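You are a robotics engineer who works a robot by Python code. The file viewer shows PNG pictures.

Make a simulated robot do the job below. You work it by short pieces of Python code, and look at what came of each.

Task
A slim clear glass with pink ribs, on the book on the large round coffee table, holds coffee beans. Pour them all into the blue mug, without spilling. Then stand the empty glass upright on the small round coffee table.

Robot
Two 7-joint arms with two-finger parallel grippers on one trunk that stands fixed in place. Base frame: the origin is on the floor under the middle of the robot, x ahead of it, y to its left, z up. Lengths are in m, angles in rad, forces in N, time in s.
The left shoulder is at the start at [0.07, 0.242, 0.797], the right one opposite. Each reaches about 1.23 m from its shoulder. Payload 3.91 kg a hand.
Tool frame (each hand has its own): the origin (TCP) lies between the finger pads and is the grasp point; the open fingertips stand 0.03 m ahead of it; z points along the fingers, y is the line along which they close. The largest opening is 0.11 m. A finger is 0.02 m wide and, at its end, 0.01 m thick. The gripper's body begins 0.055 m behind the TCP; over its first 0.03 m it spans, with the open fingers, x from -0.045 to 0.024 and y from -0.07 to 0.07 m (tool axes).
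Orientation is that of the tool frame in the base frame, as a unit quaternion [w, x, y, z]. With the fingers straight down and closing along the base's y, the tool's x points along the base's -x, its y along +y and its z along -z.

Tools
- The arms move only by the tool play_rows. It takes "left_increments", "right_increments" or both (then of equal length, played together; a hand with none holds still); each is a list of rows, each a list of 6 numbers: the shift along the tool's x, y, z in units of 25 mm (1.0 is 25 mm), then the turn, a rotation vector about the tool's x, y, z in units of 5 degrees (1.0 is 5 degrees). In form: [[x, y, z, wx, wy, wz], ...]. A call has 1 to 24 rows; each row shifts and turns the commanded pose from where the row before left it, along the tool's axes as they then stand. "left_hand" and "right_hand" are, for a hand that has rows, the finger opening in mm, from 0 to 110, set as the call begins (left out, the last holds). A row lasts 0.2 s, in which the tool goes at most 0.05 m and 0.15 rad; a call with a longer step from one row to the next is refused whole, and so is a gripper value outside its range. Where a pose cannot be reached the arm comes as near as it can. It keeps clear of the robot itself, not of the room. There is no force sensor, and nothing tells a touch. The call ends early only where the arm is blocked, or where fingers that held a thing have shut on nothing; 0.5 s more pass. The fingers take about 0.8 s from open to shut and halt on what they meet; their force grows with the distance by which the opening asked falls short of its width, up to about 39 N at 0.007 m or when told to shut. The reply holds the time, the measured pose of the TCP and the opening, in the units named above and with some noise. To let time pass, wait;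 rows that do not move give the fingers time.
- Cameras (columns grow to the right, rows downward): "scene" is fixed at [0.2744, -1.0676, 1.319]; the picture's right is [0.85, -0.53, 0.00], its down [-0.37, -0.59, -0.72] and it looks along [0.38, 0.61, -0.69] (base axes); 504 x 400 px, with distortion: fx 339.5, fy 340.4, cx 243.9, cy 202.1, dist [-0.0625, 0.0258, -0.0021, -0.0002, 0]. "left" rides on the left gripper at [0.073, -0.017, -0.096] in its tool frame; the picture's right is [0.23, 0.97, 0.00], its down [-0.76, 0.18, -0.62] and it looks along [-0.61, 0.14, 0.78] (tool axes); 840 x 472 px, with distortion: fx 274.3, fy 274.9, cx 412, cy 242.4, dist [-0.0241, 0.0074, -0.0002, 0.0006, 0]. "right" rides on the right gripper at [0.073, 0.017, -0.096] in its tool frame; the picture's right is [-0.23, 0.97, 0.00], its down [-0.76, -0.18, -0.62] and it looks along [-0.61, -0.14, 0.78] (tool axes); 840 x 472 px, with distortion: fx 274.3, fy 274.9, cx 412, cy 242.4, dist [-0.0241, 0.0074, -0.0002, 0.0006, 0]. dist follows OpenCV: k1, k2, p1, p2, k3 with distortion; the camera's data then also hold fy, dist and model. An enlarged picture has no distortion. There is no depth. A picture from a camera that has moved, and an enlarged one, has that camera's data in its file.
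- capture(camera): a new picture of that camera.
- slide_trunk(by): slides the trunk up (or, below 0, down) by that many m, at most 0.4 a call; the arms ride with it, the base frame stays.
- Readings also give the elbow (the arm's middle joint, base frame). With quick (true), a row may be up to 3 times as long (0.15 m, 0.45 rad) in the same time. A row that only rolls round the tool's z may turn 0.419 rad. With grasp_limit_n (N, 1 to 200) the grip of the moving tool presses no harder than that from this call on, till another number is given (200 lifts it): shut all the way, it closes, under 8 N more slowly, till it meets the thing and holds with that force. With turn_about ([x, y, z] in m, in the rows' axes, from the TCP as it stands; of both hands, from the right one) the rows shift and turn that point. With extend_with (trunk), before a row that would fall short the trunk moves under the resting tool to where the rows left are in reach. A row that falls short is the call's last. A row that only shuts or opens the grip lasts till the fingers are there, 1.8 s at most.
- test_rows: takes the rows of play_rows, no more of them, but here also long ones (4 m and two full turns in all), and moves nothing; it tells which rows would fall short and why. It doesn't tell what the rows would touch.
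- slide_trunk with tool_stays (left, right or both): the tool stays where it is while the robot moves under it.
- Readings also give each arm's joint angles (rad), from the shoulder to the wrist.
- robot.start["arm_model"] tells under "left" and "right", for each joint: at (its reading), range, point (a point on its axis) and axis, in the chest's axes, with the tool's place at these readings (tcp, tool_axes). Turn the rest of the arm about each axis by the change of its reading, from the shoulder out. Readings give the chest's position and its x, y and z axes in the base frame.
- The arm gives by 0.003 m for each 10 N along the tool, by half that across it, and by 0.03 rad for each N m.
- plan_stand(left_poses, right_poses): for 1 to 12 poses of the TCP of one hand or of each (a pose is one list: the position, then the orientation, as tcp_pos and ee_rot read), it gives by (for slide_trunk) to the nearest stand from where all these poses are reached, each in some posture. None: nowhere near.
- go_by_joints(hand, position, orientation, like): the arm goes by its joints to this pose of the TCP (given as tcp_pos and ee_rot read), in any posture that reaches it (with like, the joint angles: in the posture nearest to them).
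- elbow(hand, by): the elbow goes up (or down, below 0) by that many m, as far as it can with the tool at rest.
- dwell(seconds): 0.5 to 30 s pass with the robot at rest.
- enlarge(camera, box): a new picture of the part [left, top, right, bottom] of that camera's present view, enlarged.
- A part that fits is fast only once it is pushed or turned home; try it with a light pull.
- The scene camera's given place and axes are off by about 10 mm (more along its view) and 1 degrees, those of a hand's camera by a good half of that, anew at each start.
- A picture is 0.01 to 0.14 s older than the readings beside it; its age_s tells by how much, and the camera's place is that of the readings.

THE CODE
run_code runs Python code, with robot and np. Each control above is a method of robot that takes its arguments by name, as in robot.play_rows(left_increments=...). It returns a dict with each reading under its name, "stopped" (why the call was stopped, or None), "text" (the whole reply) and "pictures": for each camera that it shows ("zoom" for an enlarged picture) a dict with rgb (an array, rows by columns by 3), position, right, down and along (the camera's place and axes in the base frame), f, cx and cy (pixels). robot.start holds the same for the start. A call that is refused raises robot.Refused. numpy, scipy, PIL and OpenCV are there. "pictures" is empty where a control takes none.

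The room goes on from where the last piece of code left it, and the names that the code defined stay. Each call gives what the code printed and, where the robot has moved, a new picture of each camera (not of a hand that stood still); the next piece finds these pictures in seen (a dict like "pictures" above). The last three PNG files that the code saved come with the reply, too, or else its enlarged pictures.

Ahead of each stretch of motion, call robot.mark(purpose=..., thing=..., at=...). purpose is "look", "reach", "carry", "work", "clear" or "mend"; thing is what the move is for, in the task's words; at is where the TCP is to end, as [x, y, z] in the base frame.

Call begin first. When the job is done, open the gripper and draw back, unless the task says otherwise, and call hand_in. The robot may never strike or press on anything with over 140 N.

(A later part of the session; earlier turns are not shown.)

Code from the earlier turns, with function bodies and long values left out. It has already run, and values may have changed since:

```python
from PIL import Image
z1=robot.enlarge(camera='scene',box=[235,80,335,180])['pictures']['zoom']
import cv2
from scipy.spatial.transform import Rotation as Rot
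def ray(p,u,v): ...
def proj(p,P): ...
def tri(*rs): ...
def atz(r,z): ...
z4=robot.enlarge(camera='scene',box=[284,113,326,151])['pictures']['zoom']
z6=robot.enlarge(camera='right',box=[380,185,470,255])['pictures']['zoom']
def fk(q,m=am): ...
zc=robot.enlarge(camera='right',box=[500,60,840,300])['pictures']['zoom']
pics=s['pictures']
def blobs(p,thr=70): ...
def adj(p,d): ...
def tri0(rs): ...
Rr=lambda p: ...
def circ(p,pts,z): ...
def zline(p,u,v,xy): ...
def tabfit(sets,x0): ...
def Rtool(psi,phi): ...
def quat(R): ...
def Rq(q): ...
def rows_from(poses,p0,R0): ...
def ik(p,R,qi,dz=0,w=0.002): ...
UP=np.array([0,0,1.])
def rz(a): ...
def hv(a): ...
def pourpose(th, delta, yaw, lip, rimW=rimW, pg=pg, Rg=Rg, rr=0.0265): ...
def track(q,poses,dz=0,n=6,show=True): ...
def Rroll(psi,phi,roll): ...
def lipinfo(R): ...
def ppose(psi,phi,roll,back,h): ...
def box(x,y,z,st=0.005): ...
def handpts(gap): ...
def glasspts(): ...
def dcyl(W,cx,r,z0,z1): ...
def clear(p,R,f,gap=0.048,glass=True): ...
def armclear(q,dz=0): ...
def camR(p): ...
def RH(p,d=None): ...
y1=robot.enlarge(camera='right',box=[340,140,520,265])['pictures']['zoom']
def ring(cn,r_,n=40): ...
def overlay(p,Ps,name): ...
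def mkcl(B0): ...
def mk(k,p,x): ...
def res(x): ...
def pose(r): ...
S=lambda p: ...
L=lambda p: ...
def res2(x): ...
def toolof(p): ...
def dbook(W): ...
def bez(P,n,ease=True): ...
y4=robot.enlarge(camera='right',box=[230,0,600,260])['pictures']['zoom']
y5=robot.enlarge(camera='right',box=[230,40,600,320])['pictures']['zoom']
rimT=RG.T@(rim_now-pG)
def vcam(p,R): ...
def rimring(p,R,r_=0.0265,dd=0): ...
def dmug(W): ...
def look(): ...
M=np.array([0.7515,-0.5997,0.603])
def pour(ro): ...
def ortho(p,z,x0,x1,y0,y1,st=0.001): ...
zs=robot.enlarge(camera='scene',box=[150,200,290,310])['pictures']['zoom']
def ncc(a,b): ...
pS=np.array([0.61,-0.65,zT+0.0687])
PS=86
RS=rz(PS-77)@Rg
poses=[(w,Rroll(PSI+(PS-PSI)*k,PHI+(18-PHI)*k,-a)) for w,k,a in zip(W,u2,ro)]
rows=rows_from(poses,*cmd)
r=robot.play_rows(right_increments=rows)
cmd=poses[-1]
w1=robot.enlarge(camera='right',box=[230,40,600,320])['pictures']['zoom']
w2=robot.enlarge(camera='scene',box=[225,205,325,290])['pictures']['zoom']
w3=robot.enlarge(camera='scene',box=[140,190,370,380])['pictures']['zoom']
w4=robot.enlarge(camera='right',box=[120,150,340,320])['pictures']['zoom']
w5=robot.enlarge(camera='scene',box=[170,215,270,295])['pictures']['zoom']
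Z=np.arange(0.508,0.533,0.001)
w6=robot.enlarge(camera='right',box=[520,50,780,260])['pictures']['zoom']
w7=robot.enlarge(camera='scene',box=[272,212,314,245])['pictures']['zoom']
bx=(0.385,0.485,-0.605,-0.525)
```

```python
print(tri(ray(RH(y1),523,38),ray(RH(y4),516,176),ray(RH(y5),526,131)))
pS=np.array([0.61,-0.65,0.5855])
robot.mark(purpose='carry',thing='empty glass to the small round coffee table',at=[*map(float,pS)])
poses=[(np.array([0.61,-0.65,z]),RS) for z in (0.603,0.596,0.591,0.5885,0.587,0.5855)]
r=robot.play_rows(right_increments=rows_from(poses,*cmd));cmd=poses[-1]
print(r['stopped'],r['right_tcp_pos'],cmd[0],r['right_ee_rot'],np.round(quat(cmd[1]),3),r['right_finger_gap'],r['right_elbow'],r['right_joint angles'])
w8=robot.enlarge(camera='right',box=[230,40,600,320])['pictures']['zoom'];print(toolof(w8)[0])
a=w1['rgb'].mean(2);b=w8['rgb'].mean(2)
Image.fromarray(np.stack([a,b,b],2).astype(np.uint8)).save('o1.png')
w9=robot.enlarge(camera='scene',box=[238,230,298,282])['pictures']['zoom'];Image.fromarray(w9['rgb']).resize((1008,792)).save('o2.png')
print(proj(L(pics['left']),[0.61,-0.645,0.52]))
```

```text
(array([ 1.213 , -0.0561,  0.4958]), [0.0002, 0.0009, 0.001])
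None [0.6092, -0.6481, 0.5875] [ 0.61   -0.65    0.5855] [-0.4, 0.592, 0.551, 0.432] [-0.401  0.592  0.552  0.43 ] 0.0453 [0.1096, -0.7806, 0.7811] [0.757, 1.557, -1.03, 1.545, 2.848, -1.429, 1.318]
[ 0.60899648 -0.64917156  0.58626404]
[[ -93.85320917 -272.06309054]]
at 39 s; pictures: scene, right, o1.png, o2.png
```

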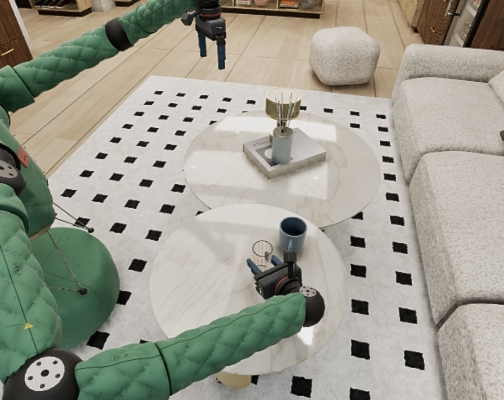

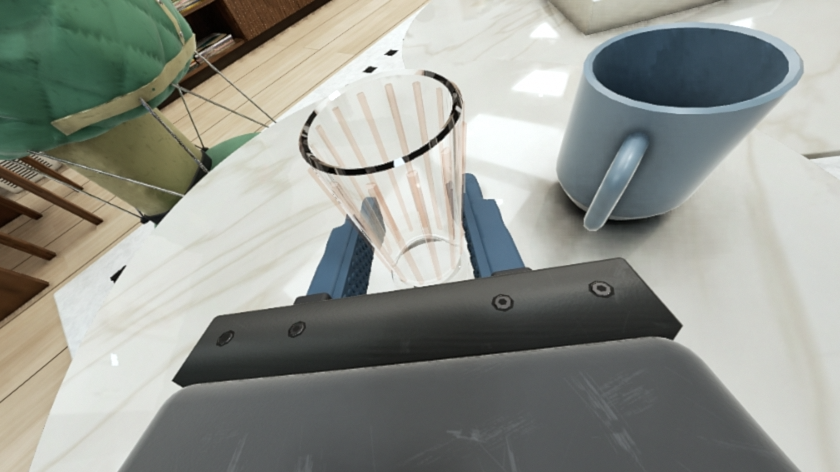

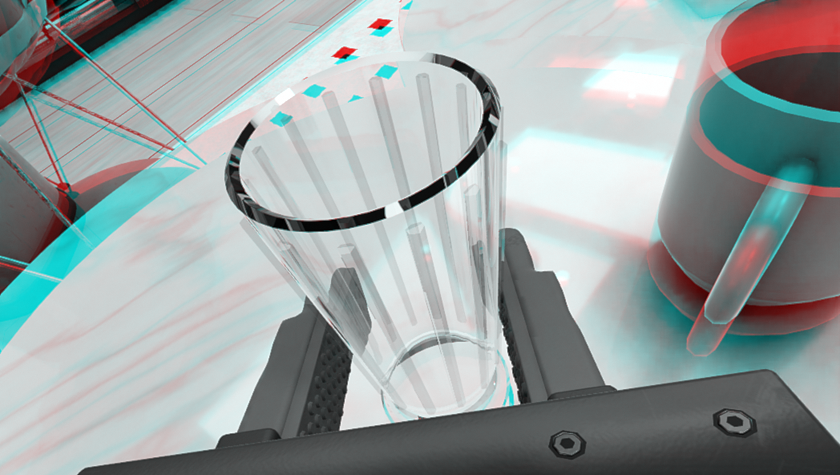

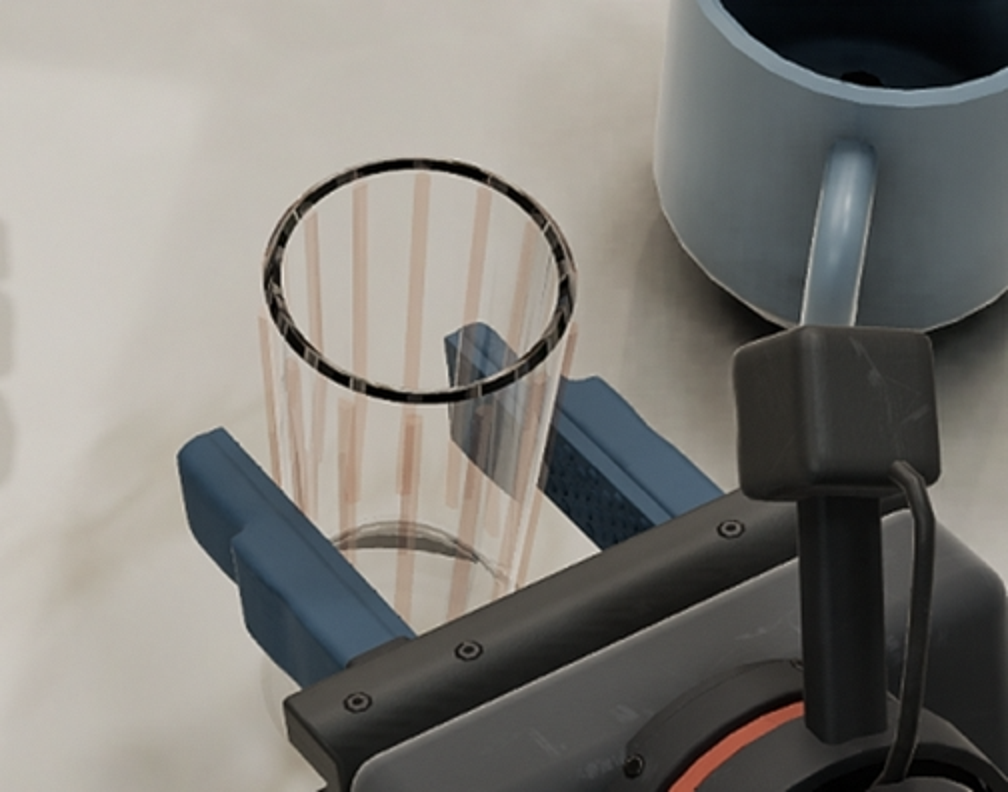

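```python
PP=[];RRs=[]
for i in range(10):
    p_=robot.capture(camera='right')['pictures']['right'];a_,b_=toolof(p_);PP.append(a_);RRs.append(Rot.from_matrix(RS.T@b_).as_rotvec())
print(np.mean(PP,0),np.std(PP,0),np.mean(RRs,0),np.std(RRs,0))
def ortho2(p,z,x0,x1,y0,y1,st=0.0007):
    xs=np.arange(x0,x1,st);ys=np.arange(y0,y1,st);Xg,Yg=np.meshgrid(xs,ys)
    uv=proj(p,np.stack([Xg.ravel(),Yg.ravel(),np.full(Xg.size,z)],1)).astype(np.float32)
    o=cv2.remap(p['rgb'].astype(np.float32).mean(2),uv[:,0].reshape(Xg.shape),uv[:,1].reshape(Xg.shape),cv2.INTER_LINEAR)
    return cv2.GaussianBlur(o,(0,0),1.5)-cv2.GaussianBlur(o,(0,0),8)
wb=robot.enlarge(camera='scene',box=[262,112,332,172])['pictures']['zoom']
print(tri(ray(RH(y1),718,424),ray(S(z1),415,282)),tri(ray(RH(y4),516,176),ray(S(z4),171,147)),tri(ray(RH(y5),526,131),ray(S(z4),171,147)))
w10=robot.enlarge(camera='right',box=[120,130,340,320])['pictures']['zoom']
for nm,pa_,pb in (('w10/zs',RH(w10),S(zs)),('w10/right0',RH(w10),RH(pics['right']))):
    sc=np.array([ncc(ortho(pa_,z,*bx),ortho(pb,z,*bx)) for z in Z]);print(nm,Z[sc.argmax()].round(3),sc.max().round(2))
```

```text
[ 0.60899648 -0.64917156  0.58626404] [1.11022302e-16 1.11022302e-16 1.11022302e-16] [-2.51811461e-03  2.46219210e-03  2.03036200e-05] [4.33680869e-19 4.33680869e-19 3.38813179e-21]
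(array([ 1.1967, -0.2756,  0.5018]), [0.0005, 0.0005]) (array([ 1.2117, -0.0622,  0.5001]), [0.0006, 0.0006]) (array([ 1.2073, -0.067 ,  0.5045]), [0.0002, 0.0002])
w10/zs 0.518 0.96
w10/right0 0.52 0.95
at 39 s; pictures: 106_zoom.png, 107_zoom.png
```

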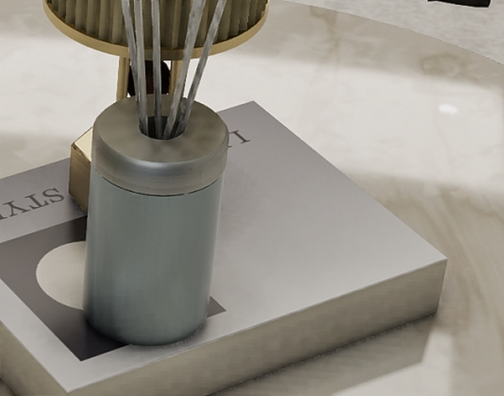

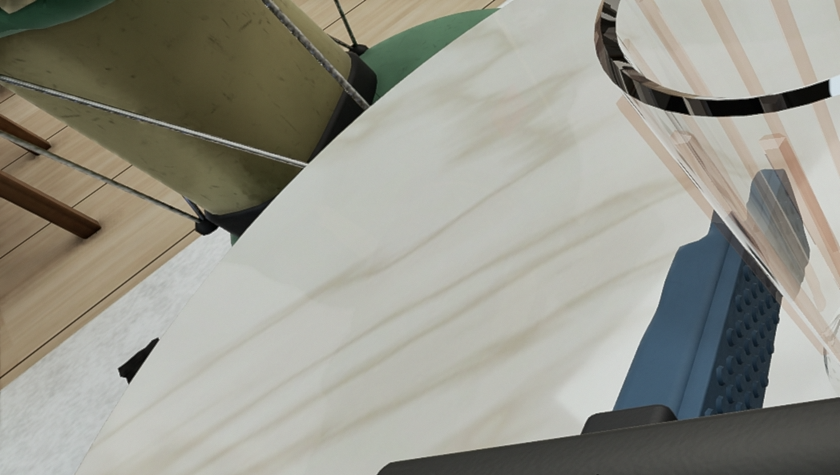

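```python
pS=np.array([0.61,-0.65,0.5835])
r=robot.play_rows(right_increments=rows_from([(pS,RS)],*cmd));cmd=(pS,RS)
print(r['stopped'],r['right_tcp_pos'],r['right_ee_rot'],r['right_finger_gap'])
pF=np.array([0.68,-0.70,0.80])
robot.mark(purpose='clear',thing='empty glass',at=[*map(float,pF)])
r=robot.play_rows(right_increments=[[0]*6],right_hand=85)
print(r['stopped'],r['right_tcp_pos'],r['right_ee_rot'],r['right_finger_gap'])
w11=robot.enlarge(camera='right',box=[230,40,600,320])['pictures']['zoom']
a=w8['rgb'].mean(2);b=w11['rgb'].mean(2)
Image.fromarray(np.stack([a,b,b],2).astype(np.uint8)).save('o1.png')
```

```text
None [0.6093, -0.648, 0.5874] [-0.401, 0.592, 0.551, 0.432] 0.0453
None [0.6096, -0.6492, 0.5839] [-0.401, 0.593, 0.55, 0.429] 0.0855
at 40 s; pictures: scene, right, o1.png
```

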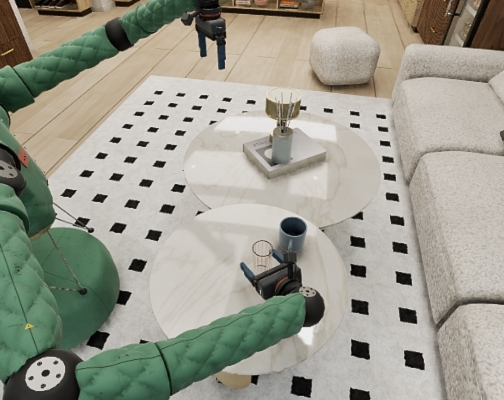

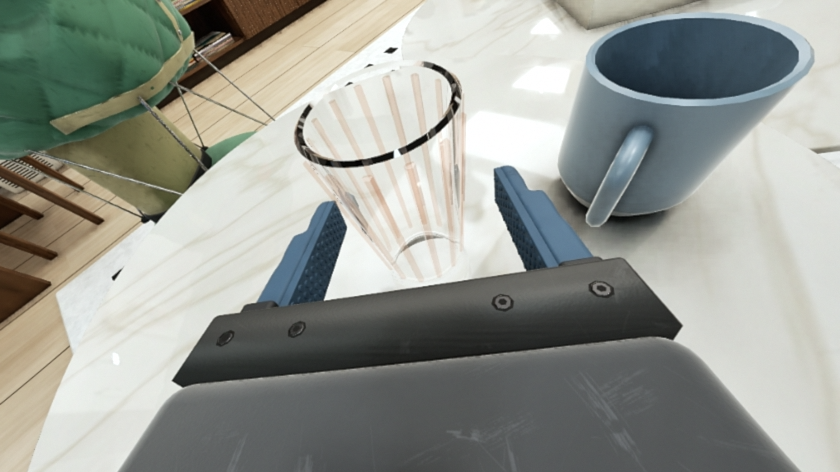

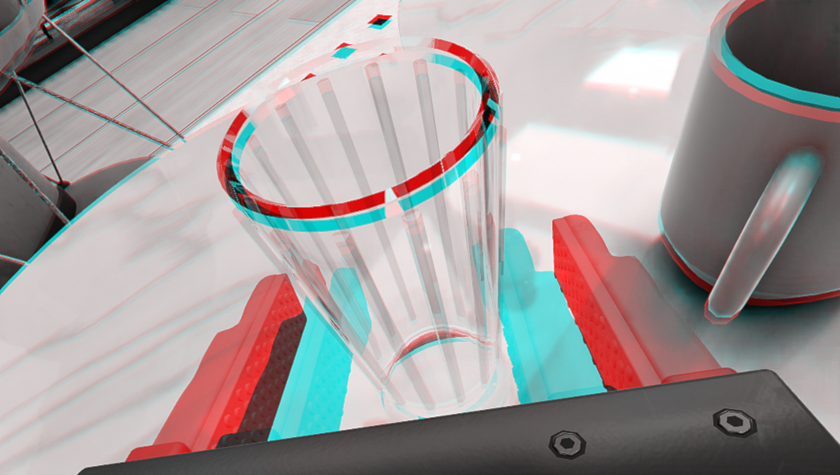

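```python
gl=pS+RS@rimT
pF=np.array([0.68,-0.69,0.80]);n=14
W,t=bez([pS,pS-0.08*hv(PS)+UP*0.025,pS-0.10*hv(PS)+UP*0.15,pF],n)
u=np.clip((t-0.25)/0.75,0,1)
poses=[(w,Rtool(PS-10*k,18+22*k)) for w,k in zip(W,u)]
cs=[min(clear(p,R,lambda W:min(dmug(W),dcyl(W,gl,0.028,0.5,0.644)),0.085,False).values()) for p,R in poses];print(cs)
rows=rows_from(poses,*cmd)
tr=robot.test_rows(right_increments=rows)['text'];print(tr)
if min(cs)>=10 and 'every row' in tr:
    robot.mark(purpose='clear',thing='empty glass',at=[*map(float,pF)])
    r=robot.play_rows(right_increments=rows);cmd=poses[-1]
    print(r['stopped'],r['right_tcp_pos'],r['right_elbow'])
    uv=proj(vcam(*cmd),M-UP*0.02)[0].astype(int);print(uv)
    v1=robot.enlarge(camera='right',box=[int(uv[0]-80),int(uv[1]-60),int(uv[0]+80),int(uv[1]+60)])['pictures']['zoom'];Image.fromarray((255*(v1['rgb']/255.)**0.6).astype(np.uint8)).save('o1.png')
    v2=robot.enlarge(camera='scene',box=[225,195,365,305])['pictures']['zoom'];Image.fromarray(v2['rgb']).save('o2.png')
    v3=robot.enlarge(camera='left',box=[0,0,300,170])['pictures']['zoom'];Image.fromarray(v3['rgb']).save('o3.png')
```

```text
[14, 14, 15, 18, 23, 27, 36, 48, 64, 82, 98, 112, 123, 129]
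every row is in reach
None [0.681, -0.6904, 0.8007] [0.1592, -0.7781, 0.7828]
[466 184]
at 43 s; pictures: scene, right, o1.png, o2.png, o3.png
```

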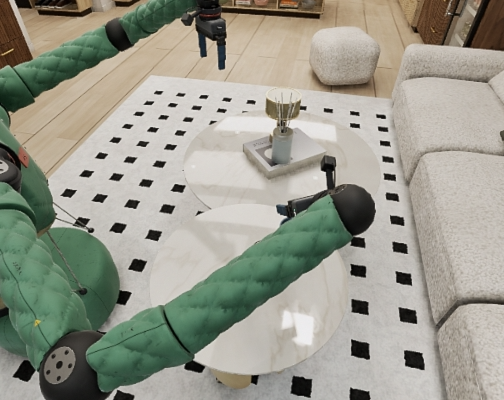

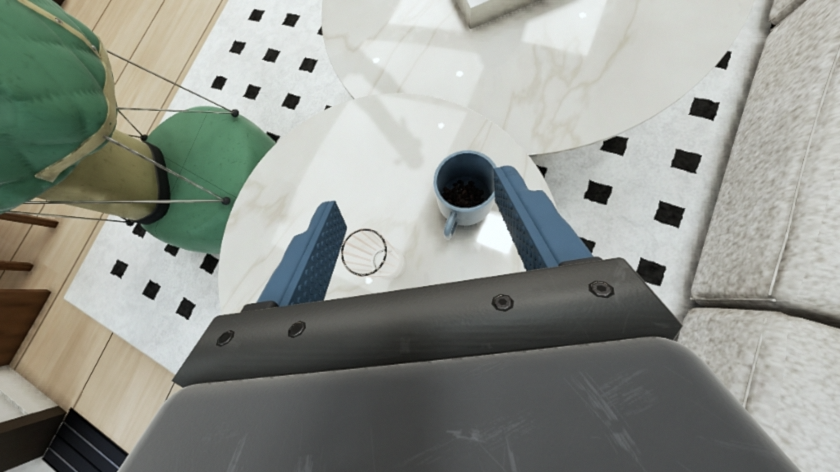

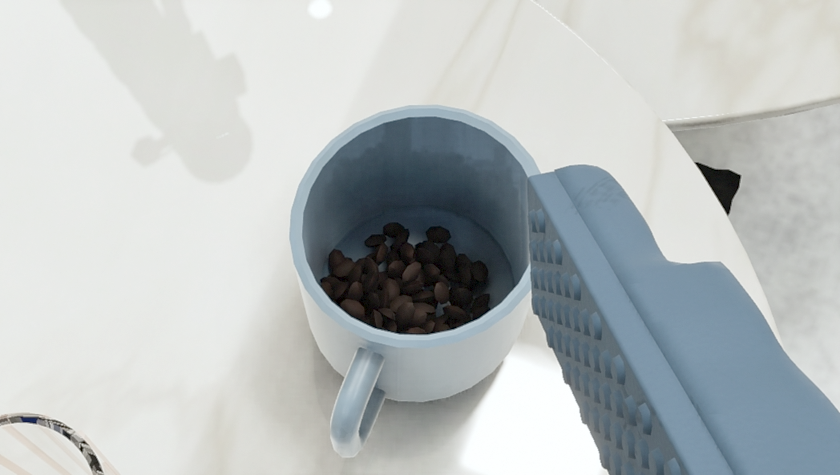

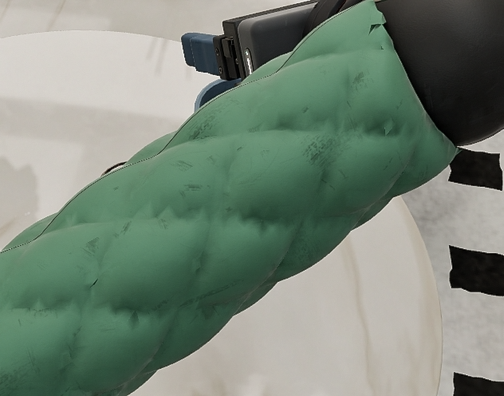

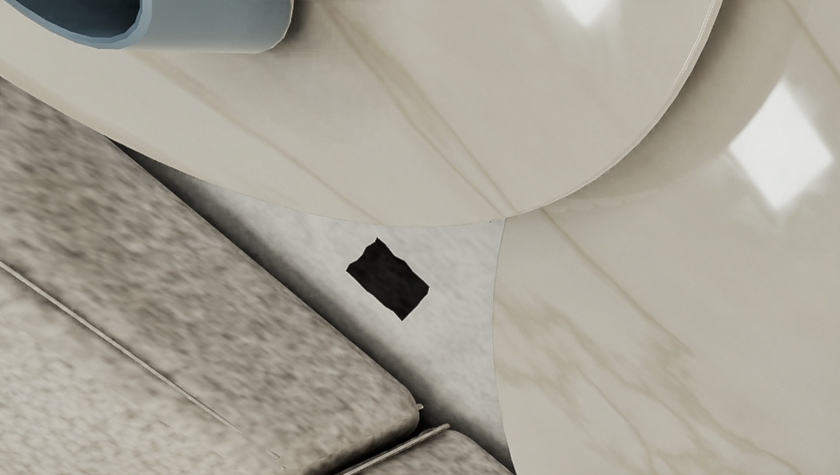

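```python
v4=robot.enlarge(camera='right',box=[300,200,450,300])['pictures']['zoom'];Image.fromarray(v4['rgb']).save('o1.png')
v5=robot.enlarge(camera='right',box=[430,90,740,330])['pictures']['zoom'];Image.fromarray(v5['rgb']).save('o2.png')
z1b=robot.enlarge(camera='scene',box=[235,80,335,180])['pictures']['zoom']
a=z1['rgb'].mean(2);b=z1b['rgb'].mean(2)
Image.fromarray(np.stack([a,b,b],2).astype(np.uint8)).save('o3.png')
```

```text
at 43 s; pictures: o1.png, o2.png, o3.png
```

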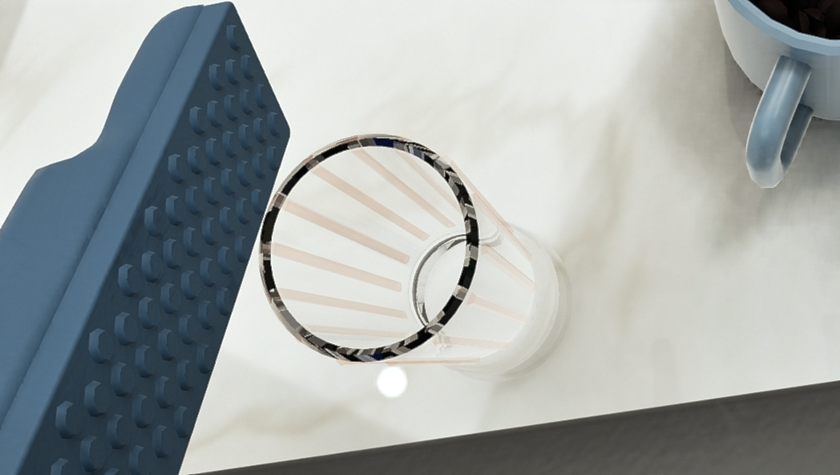

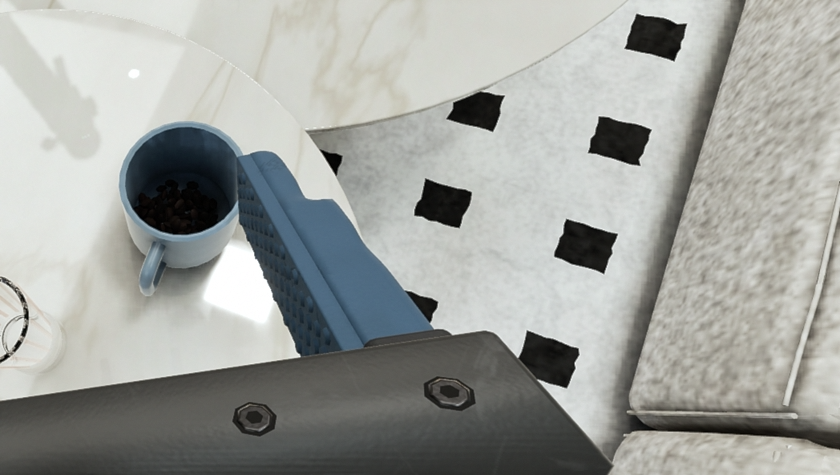

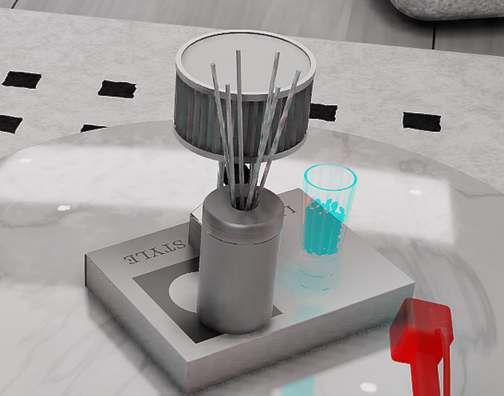

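Request:
hand_in()

```text
Handed in.
```

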